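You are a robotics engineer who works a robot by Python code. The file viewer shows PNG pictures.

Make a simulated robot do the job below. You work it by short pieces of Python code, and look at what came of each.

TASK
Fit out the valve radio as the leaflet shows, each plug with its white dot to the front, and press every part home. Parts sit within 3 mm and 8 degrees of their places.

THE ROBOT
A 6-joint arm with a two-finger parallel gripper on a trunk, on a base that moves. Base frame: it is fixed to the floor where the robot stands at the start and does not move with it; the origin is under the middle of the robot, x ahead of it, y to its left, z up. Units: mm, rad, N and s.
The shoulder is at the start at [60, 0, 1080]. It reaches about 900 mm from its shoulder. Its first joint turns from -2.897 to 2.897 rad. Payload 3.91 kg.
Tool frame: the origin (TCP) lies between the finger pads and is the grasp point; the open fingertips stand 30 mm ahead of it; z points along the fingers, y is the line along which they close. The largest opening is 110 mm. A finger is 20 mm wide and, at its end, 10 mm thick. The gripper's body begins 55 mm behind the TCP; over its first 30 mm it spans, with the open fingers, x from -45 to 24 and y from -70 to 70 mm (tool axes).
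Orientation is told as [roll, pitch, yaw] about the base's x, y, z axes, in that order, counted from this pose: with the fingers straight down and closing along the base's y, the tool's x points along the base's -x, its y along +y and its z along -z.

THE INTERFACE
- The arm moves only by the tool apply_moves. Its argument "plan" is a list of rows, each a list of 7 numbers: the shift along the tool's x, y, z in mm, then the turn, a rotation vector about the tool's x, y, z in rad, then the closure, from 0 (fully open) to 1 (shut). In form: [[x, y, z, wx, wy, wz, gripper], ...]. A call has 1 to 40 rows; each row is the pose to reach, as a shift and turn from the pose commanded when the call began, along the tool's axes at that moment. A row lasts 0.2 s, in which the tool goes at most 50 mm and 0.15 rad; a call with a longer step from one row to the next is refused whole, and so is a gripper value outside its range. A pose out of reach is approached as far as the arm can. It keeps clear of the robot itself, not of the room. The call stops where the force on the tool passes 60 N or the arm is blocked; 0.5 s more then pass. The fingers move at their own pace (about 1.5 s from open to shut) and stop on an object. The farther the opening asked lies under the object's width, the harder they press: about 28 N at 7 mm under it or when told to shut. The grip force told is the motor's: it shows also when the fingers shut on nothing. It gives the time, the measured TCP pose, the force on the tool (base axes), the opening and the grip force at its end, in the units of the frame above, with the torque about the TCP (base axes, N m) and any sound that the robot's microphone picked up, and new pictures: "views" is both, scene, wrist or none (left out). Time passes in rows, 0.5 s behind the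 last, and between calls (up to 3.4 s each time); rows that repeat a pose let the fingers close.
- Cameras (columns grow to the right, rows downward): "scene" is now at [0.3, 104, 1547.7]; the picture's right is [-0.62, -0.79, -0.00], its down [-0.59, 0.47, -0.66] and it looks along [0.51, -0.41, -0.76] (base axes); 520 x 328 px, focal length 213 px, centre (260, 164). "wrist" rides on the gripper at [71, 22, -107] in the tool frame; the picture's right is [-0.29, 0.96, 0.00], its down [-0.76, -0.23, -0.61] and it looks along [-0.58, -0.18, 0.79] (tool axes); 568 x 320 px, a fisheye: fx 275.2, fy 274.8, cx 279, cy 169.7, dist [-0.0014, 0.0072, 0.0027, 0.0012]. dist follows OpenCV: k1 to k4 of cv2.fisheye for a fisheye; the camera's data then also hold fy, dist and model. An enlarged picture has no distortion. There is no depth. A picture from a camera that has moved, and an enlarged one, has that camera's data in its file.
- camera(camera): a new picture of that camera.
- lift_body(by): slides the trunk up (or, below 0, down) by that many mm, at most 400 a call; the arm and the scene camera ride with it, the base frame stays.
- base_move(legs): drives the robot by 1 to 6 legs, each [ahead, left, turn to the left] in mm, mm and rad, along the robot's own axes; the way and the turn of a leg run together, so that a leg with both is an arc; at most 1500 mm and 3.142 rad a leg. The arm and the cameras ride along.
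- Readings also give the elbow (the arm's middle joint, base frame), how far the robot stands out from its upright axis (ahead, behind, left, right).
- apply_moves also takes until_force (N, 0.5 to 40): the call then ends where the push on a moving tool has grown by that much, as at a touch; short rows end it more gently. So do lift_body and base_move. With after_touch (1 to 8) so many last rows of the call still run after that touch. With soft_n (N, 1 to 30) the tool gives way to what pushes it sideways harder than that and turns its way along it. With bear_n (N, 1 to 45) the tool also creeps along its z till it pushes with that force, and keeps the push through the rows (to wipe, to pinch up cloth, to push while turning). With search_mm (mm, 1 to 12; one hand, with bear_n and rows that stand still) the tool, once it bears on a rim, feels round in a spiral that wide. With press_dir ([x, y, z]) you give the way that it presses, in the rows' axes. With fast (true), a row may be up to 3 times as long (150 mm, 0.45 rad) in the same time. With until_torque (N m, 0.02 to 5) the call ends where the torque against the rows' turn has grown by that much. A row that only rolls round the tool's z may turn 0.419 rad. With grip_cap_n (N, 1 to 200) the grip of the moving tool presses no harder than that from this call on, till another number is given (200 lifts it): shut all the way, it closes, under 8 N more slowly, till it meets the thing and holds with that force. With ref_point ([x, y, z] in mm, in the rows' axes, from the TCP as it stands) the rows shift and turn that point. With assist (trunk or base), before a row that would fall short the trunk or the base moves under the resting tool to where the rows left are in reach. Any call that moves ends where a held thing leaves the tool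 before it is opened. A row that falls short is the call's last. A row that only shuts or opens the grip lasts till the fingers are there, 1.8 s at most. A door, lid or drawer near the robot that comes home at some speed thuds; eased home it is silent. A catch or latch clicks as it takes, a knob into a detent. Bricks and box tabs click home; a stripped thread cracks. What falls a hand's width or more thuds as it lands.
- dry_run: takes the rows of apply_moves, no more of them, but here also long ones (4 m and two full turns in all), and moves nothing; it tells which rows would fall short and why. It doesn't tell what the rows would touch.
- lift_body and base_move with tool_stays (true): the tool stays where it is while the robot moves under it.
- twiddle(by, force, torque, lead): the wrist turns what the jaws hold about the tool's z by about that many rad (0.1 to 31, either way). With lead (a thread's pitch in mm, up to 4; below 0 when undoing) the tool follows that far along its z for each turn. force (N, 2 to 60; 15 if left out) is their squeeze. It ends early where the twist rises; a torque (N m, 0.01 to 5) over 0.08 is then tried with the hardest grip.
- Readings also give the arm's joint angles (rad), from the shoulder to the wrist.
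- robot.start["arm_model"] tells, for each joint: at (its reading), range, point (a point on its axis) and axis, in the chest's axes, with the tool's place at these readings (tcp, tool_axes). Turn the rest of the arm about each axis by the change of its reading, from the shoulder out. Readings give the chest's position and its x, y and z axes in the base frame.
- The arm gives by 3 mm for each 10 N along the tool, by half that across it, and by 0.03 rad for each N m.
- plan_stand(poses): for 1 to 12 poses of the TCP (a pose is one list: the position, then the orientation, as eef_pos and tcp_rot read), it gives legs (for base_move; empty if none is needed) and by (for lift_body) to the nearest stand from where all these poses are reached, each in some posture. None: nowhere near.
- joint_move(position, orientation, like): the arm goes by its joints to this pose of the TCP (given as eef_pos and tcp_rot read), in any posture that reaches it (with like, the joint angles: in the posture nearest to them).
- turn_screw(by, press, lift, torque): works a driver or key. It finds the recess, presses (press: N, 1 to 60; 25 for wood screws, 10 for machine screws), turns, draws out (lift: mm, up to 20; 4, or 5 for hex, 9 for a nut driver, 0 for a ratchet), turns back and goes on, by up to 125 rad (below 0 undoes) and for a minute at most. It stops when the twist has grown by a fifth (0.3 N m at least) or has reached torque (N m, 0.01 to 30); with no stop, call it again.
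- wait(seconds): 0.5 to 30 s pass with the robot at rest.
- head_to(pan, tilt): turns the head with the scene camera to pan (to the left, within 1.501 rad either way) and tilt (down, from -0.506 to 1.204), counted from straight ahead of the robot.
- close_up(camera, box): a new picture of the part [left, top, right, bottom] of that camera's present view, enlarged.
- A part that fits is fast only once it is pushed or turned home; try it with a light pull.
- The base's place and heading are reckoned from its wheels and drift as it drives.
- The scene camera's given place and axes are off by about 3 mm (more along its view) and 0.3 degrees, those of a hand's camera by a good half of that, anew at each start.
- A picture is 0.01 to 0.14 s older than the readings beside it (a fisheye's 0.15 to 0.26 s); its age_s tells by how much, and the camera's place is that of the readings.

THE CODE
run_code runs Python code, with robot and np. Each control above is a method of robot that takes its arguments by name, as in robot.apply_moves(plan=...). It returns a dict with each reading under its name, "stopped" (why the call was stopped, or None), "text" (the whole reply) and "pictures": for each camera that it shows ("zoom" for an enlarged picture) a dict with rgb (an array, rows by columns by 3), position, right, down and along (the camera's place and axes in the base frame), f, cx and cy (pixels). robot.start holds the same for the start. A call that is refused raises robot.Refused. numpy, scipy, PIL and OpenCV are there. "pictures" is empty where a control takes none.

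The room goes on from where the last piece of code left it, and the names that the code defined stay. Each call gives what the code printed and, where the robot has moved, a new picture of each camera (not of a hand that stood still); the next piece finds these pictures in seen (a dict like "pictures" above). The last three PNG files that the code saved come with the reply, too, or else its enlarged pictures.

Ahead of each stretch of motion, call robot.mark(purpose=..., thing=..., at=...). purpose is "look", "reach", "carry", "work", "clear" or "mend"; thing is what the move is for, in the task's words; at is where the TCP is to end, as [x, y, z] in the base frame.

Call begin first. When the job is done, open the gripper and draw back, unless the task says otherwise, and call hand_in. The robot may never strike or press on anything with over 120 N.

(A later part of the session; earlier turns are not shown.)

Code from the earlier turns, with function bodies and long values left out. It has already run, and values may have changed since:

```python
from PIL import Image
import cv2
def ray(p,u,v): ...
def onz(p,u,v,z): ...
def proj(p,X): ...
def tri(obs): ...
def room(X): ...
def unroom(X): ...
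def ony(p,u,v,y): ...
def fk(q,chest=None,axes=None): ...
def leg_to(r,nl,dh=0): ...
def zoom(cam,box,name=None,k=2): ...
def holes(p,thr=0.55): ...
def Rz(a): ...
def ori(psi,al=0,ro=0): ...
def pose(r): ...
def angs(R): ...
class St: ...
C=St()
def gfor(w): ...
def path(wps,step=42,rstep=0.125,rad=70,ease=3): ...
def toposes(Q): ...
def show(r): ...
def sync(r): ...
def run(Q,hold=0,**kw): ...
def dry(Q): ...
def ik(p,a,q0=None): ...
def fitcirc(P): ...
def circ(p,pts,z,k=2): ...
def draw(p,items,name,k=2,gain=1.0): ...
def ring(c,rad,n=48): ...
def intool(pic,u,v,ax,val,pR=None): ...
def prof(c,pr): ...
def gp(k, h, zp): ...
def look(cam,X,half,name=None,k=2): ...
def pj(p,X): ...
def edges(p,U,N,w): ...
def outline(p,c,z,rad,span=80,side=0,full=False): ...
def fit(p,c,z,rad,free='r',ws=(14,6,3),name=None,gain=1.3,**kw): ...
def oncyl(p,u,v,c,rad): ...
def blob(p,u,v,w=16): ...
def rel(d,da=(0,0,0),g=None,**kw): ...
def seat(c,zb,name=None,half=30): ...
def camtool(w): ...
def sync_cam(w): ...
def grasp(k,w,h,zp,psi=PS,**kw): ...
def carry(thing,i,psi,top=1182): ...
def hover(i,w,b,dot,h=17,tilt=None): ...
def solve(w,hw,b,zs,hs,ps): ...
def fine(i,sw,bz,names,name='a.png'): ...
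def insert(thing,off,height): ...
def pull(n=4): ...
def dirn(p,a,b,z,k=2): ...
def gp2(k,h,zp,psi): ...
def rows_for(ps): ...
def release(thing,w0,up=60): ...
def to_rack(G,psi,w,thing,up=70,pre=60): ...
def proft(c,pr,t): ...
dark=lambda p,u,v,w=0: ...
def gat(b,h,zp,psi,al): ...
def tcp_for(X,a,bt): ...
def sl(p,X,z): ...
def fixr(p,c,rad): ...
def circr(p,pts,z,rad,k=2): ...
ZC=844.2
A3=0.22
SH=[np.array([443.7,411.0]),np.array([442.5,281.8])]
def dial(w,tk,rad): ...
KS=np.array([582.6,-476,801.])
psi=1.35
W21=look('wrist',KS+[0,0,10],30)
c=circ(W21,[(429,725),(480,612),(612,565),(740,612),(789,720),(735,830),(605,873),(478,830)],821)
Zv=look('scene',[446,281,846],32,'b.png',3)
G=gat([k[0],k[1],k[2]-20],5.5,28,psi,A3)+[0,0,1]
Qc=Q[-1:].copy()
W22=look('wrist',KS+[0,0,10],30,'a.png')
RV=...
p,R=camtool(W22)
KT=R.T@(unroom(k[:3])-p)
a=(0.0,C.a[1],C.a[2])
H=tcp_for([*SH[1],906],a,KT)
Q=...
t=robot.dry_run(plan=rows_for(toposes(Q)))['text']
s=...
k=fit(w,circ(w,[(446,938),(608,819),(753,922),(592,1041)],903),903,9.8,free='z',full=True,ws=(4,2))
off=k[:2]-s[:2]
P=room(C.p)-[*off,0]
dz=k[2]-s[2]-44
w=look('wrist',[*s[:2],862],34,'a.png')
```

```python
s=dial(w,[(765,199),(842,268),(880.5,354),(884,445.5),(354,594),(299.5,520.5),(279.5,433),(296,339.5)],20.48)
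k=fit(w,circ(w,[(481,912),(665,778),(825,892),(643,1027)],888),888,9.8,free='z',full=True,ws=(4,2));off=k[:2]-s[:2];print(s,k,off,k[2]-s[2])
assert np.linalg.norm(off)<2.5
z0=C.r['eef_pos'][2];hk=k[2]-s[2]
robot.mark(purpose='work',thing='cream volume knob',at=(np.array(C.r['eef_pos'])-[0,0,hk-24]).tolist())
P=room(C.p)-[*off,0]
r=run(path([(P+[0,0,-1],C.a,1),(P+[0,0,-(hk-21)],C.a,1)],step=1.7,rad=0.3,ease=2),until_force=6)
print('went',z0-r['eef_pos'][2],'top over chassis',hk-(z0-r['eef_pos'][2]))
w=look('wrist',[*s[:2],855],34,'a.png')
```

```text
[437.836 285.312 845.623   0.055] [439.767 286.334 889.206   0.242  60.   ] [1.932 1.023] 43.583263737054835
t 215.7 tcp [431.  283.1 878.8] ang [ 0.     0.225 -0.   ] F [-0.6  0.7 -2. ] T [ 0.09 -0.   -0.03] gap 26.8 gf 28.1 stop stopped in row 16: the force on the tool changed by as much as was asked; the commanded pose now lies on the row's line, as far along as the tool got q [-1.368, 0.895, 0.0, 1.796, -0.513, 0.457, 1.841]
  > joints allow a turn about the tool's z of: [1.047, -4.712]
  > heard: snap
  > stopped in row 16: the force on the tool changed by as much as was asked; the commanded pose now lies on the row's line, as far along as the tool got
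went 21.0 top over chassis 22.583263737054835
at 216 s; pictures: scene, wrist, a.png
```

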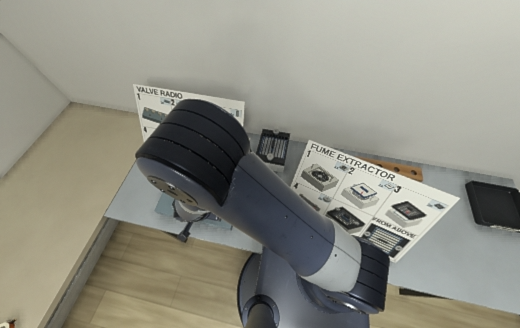

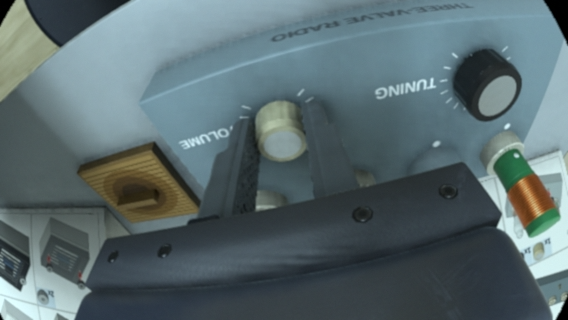

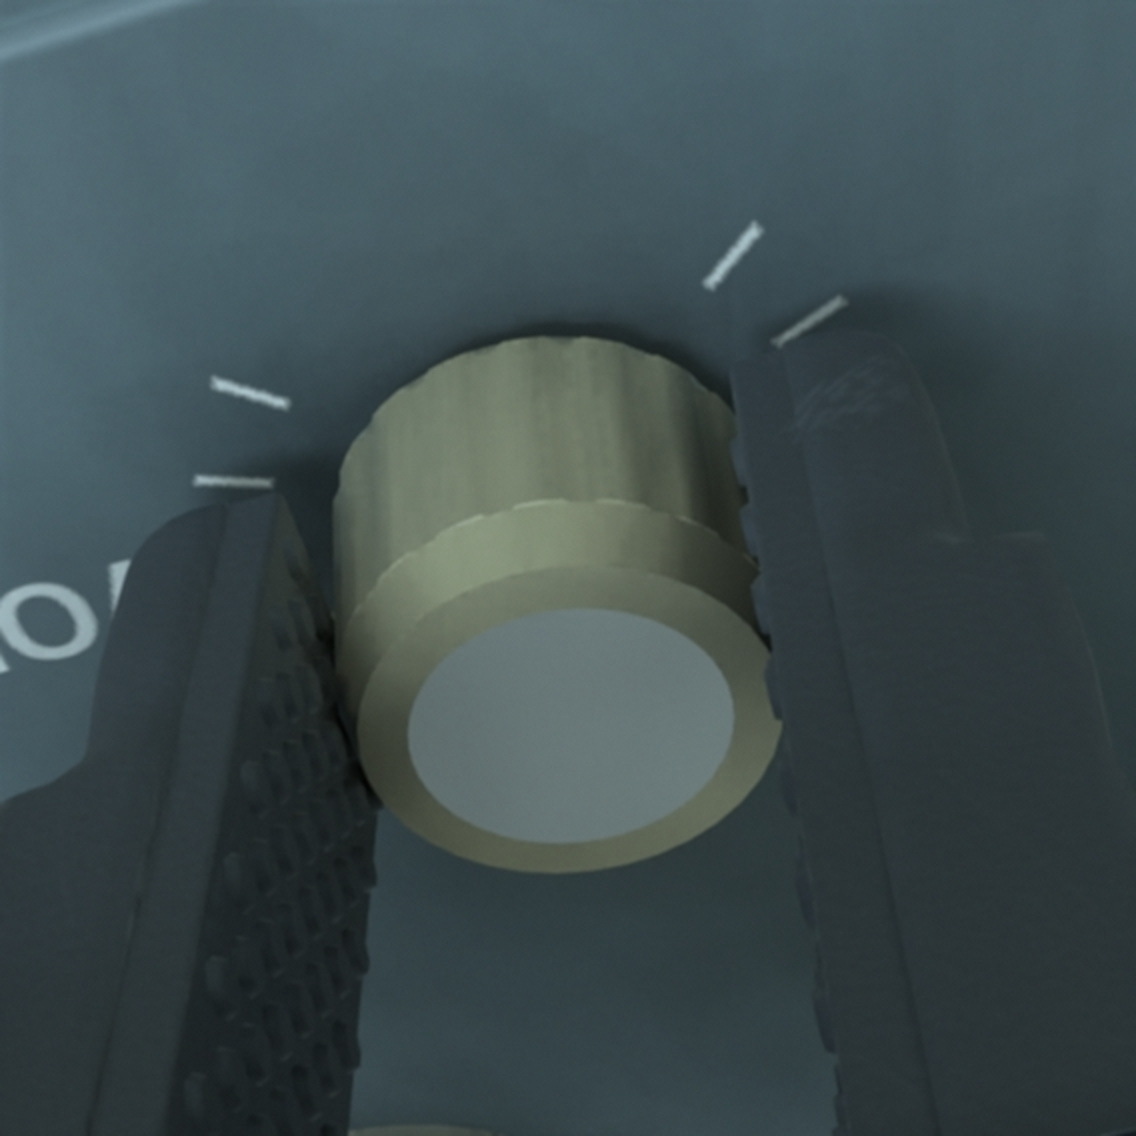

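```python
r=run(rel([0,0,-8],step=1.6,ease=1),until_force=13)
wa=zoom('wrist',[360,30,530,150])
r=run(rel([0,0,max(0.5,1.3+0.3*r['ft_force'][2])],step=1,ease=1),hold=2)
wb=zoom('wrist',[360,30,530,150])
print(cv2.phaseCorrelate(wa['rgb'][:400,:,1].astype(np.float32),wb['rgb'][:400,:,1].astype(np.float32)),wa['f'])
Image.fromarray(np.hstack([wa['rgb'],wb['rgb']])).save('c.png')
```

```text
t 217.1 tcp [431.  283.1 878.8] ang [-0.     0.227  0.   ] F [-0.3 -1.7  1.6] T [ 0.07 -0.08 -0.03] gap 26.8 gf 28.1 stop stopped in row 4: the force on the tool changed by as much as was asked; the commanded pose now lies on the row's line, as far along as the tool got q [-1.37, 0.897, 0.0, 1.794, -0.517, 0.459, 1.843]
  > joints allow a turn about the tool's z of: [1.047, -4.712]
  > stopped in row 4: the force on the tool changed by as much as was asked; the commanded pose now lies on the row's line, as far along as the tool got
t 217.9 tcp [431.  283.1 878.8] ang [ 0.     0.225 -0.   ] F [-0.5  0.1 -5. ] T [ 0.12 -0.02  0.01] gap 26.8 gf 28.3 stop None q [-1.368, 0.895, 0.0, 1.796, -0.515, 0.457, 1.841]
  > mean force: [0.01, 0.53, -4.66]
  > joints allow a turn about the tool's z of: [1.222, -4.712]
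((-0.06982681984294459, 0.022151102919337973), 0.9679093852970335) 490.3
at 218 s; pictures: scene, wrist, c.png
```

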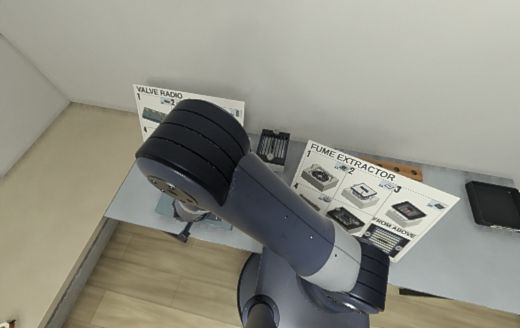

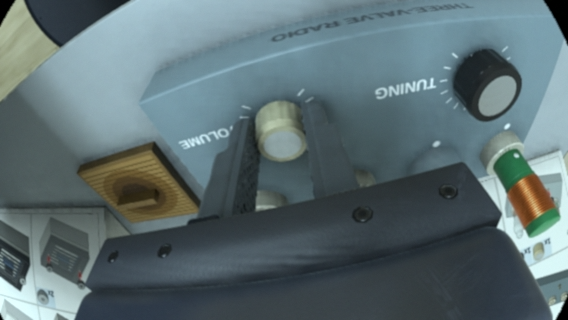

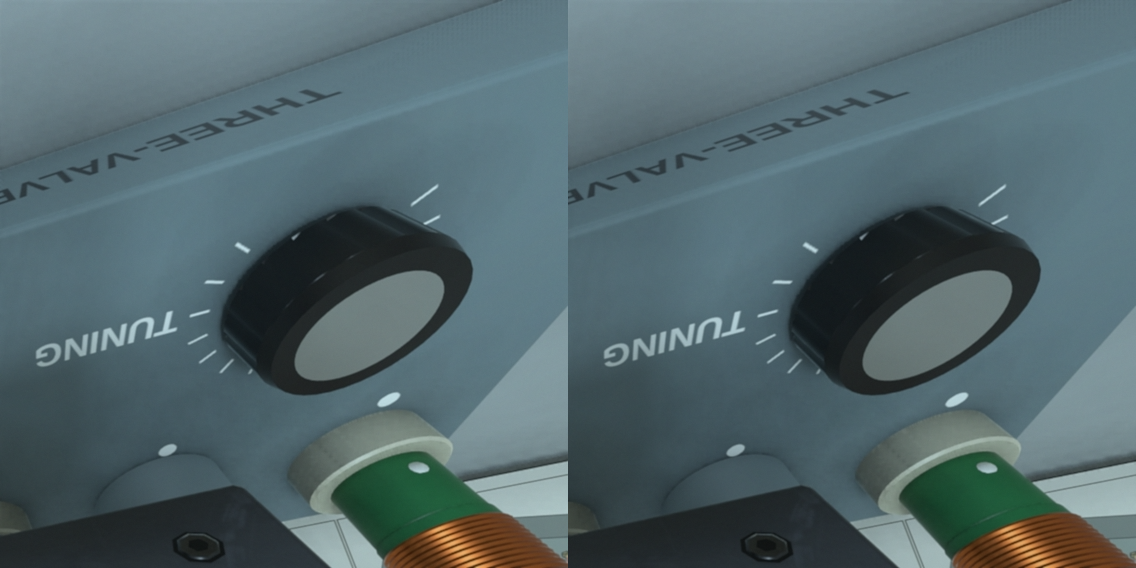

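```python
E=[610,90,1160]
robot.mark(purpose='clear',thing='cream volume knob',at=unroom(E).tolist())
r=run(rel([0,0,-1],g=gfor(44)));sync(r)
P=room(C.p)
Q=path([(P+[0,0,190],C.a,gfor(70)),(E,(0,0.1),0)],step=40,rad=60)
t=robot.dry_run(plan=rows_for(toposes(Q)))['text'];print(len(Q),t);assert 'every row' in t
r=run(Q,hold=1)
Zf=look('scene',[500,350,880],150,'a.png',3)
Zl=zoom('scene',[128,80,250,178],'b.png',3)
Zk=look('scene',[447,346,860],90,'c.png',3)
for c,rr in (([447.4,410.6],14.72),([446.3,280.9],9.8)): print(fit(Zk,c,868,rr,full=True,ws=(5,3,2)))
```

```text
t 218.6 tcp [432.9 282.  879.6] ang [ 0.     0.225 -0.   ] F [ 0.5 -0.  -0.6] T [-0.02  0.01 -0.02] gap 44.0 gf 0.0 stop None q [-1.368, 0.895, 0.0, 1.796, -0.511, 0.459, 1.838]
  > joints allow a turn about the tool's z of: [1.047, -4.712]
14 every row is in reach
t 222.0 tcp [ 610.2   88.6 1160.4] ang [-0.003  0.099  0.002] F [-0.3 -0.5  0. ] T [0.02 0.02 0.04] gap 108.7 gf 0.0 stop None q [-0.578, 0.162, 0.0, 1.763, -0.058, 1.133, 0.607]
  > joints allow a turn about the tool's z of: [2.269, -3.491]
[447.111 410.444  14.721   0.     60.   ]
[445.771 280.66    9.683   0.003  60.   ]
at 222 s; pictures: scene, wrist, a.png, b.png, c.png
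```

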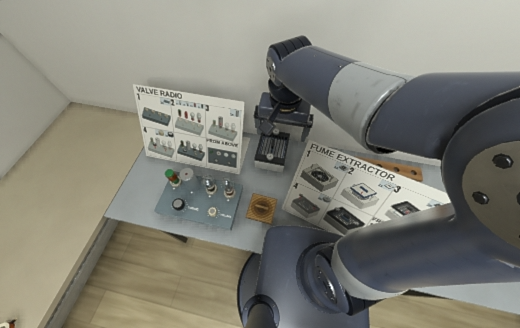

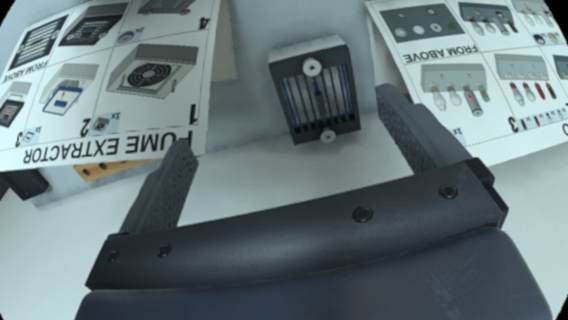

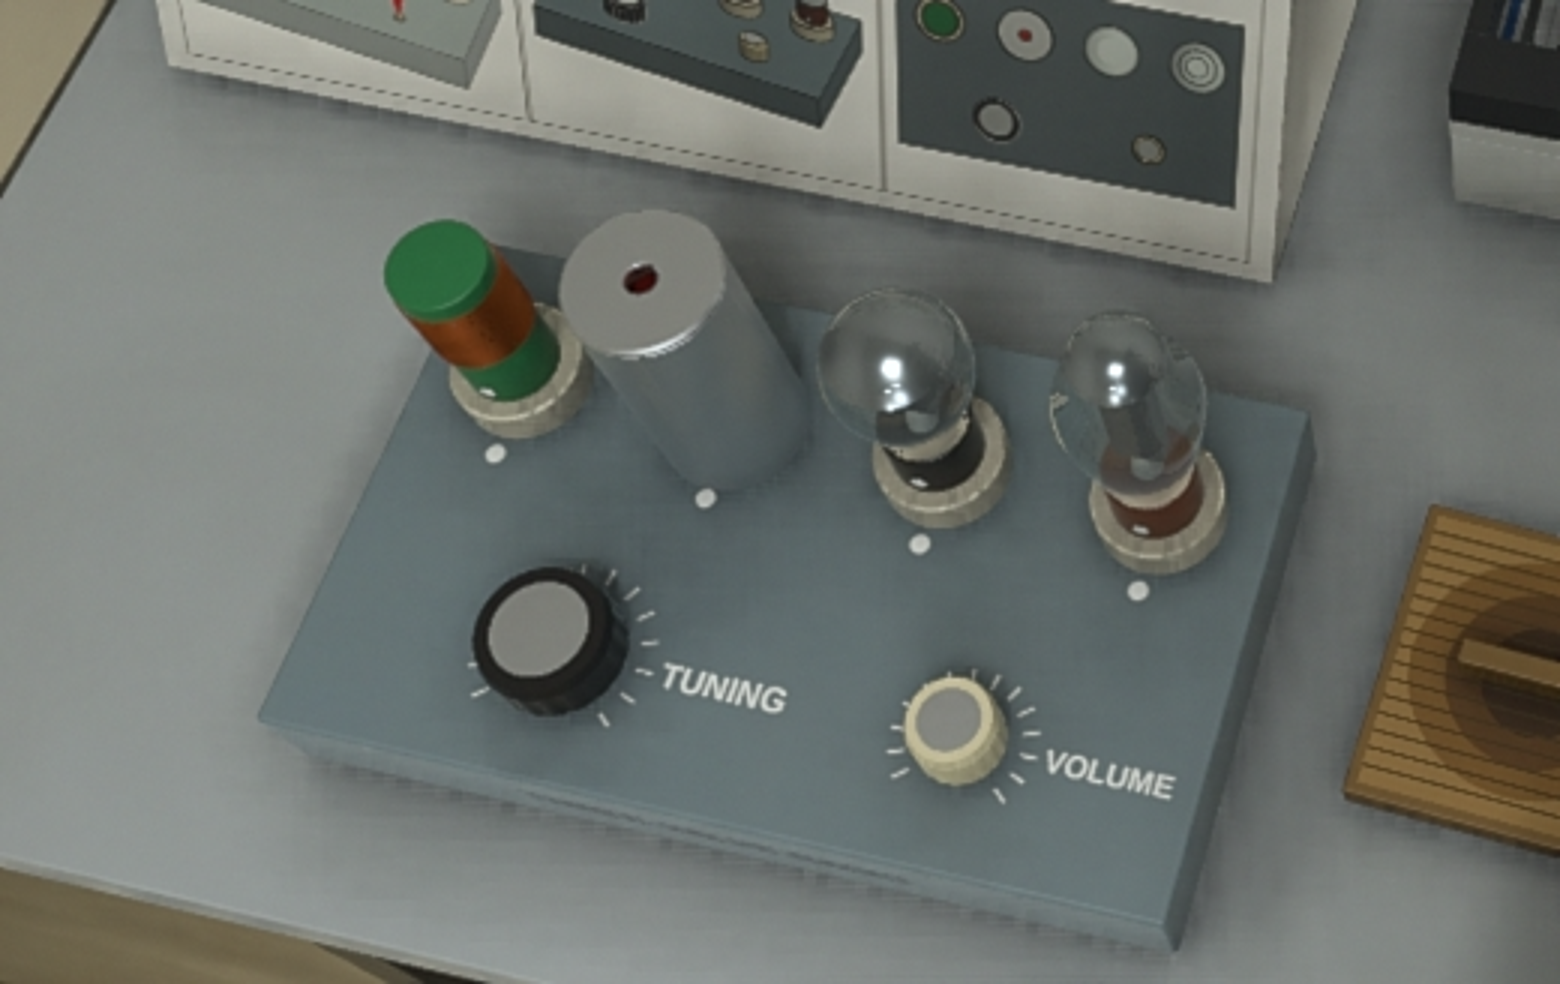

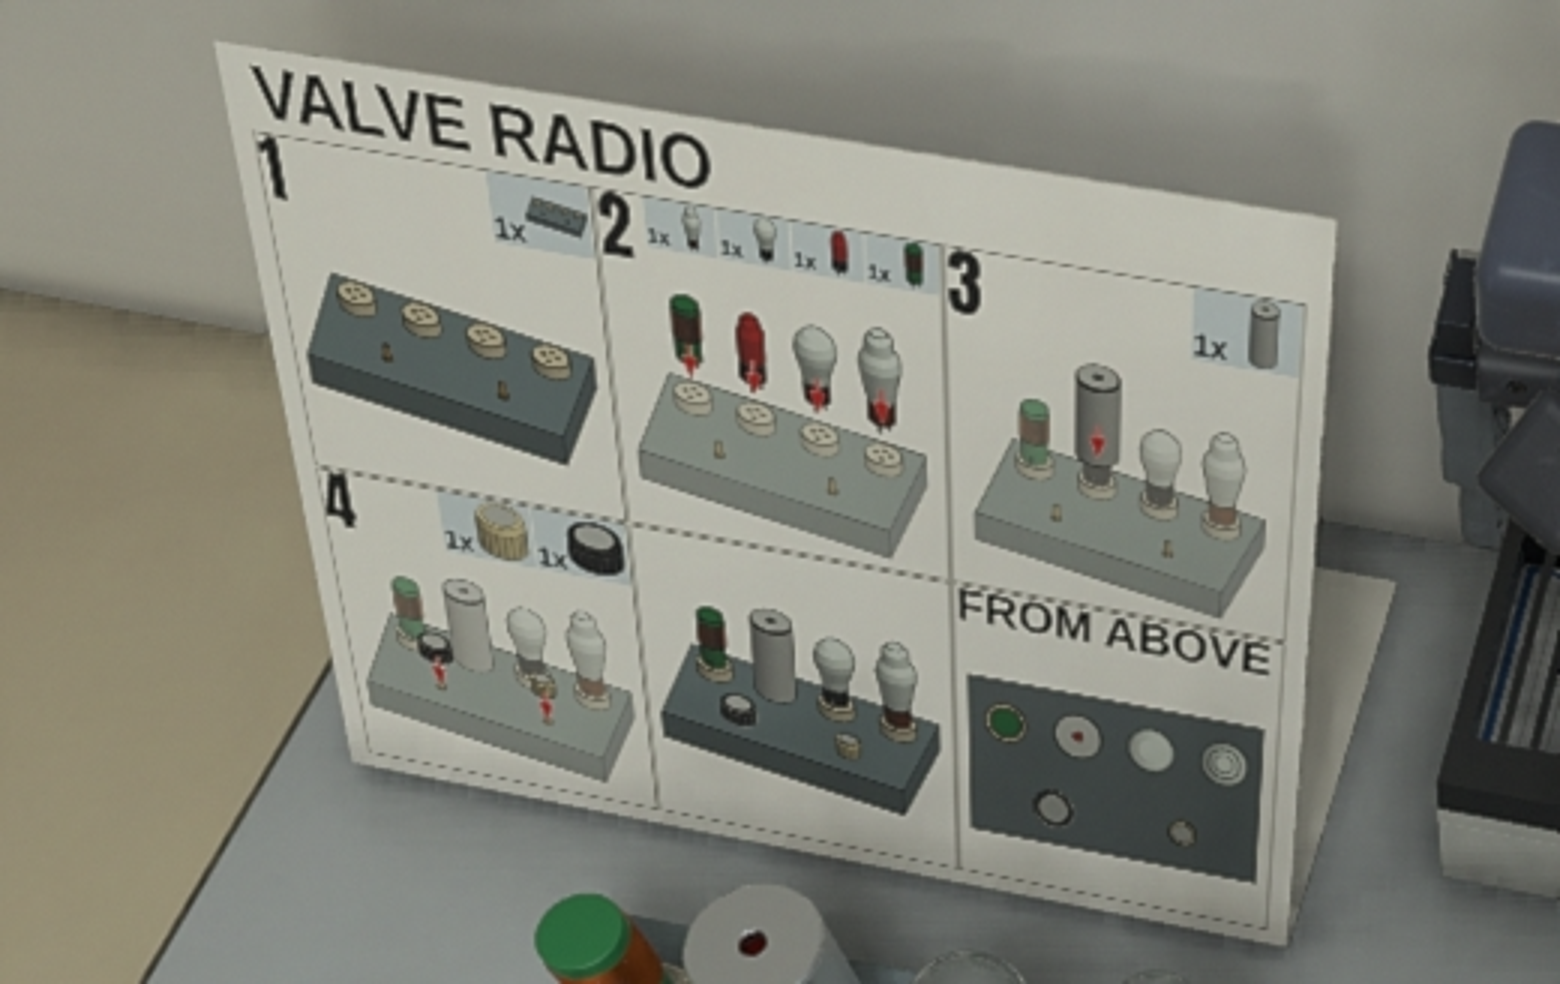

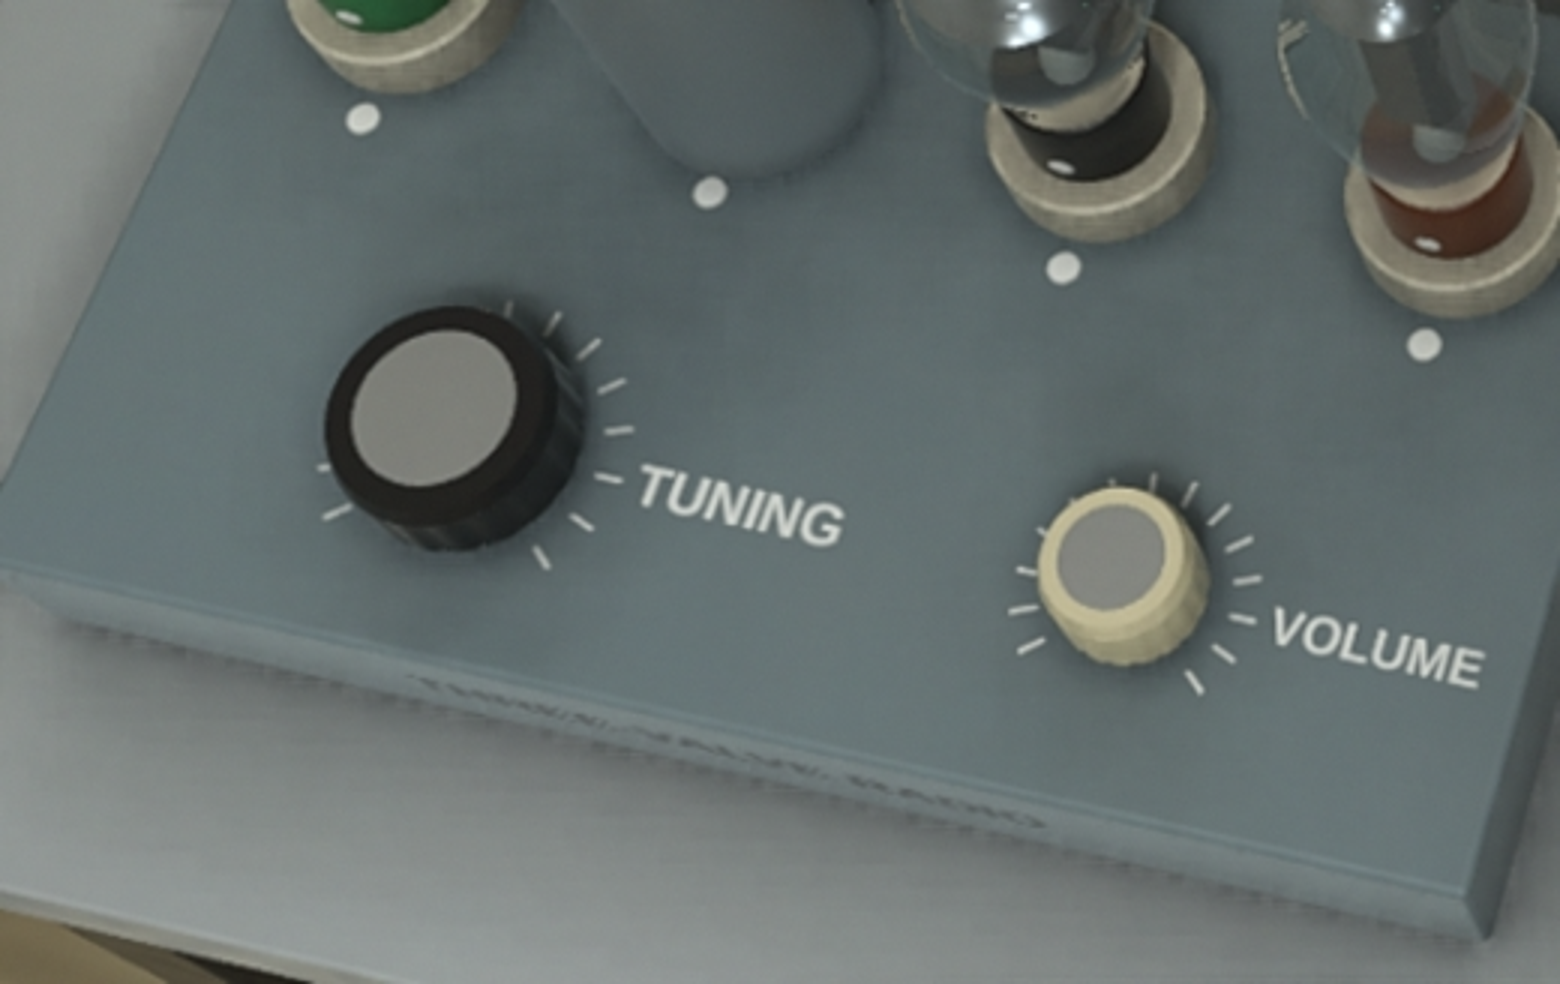

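Request:
hand_in()

```text
Handed in.
```

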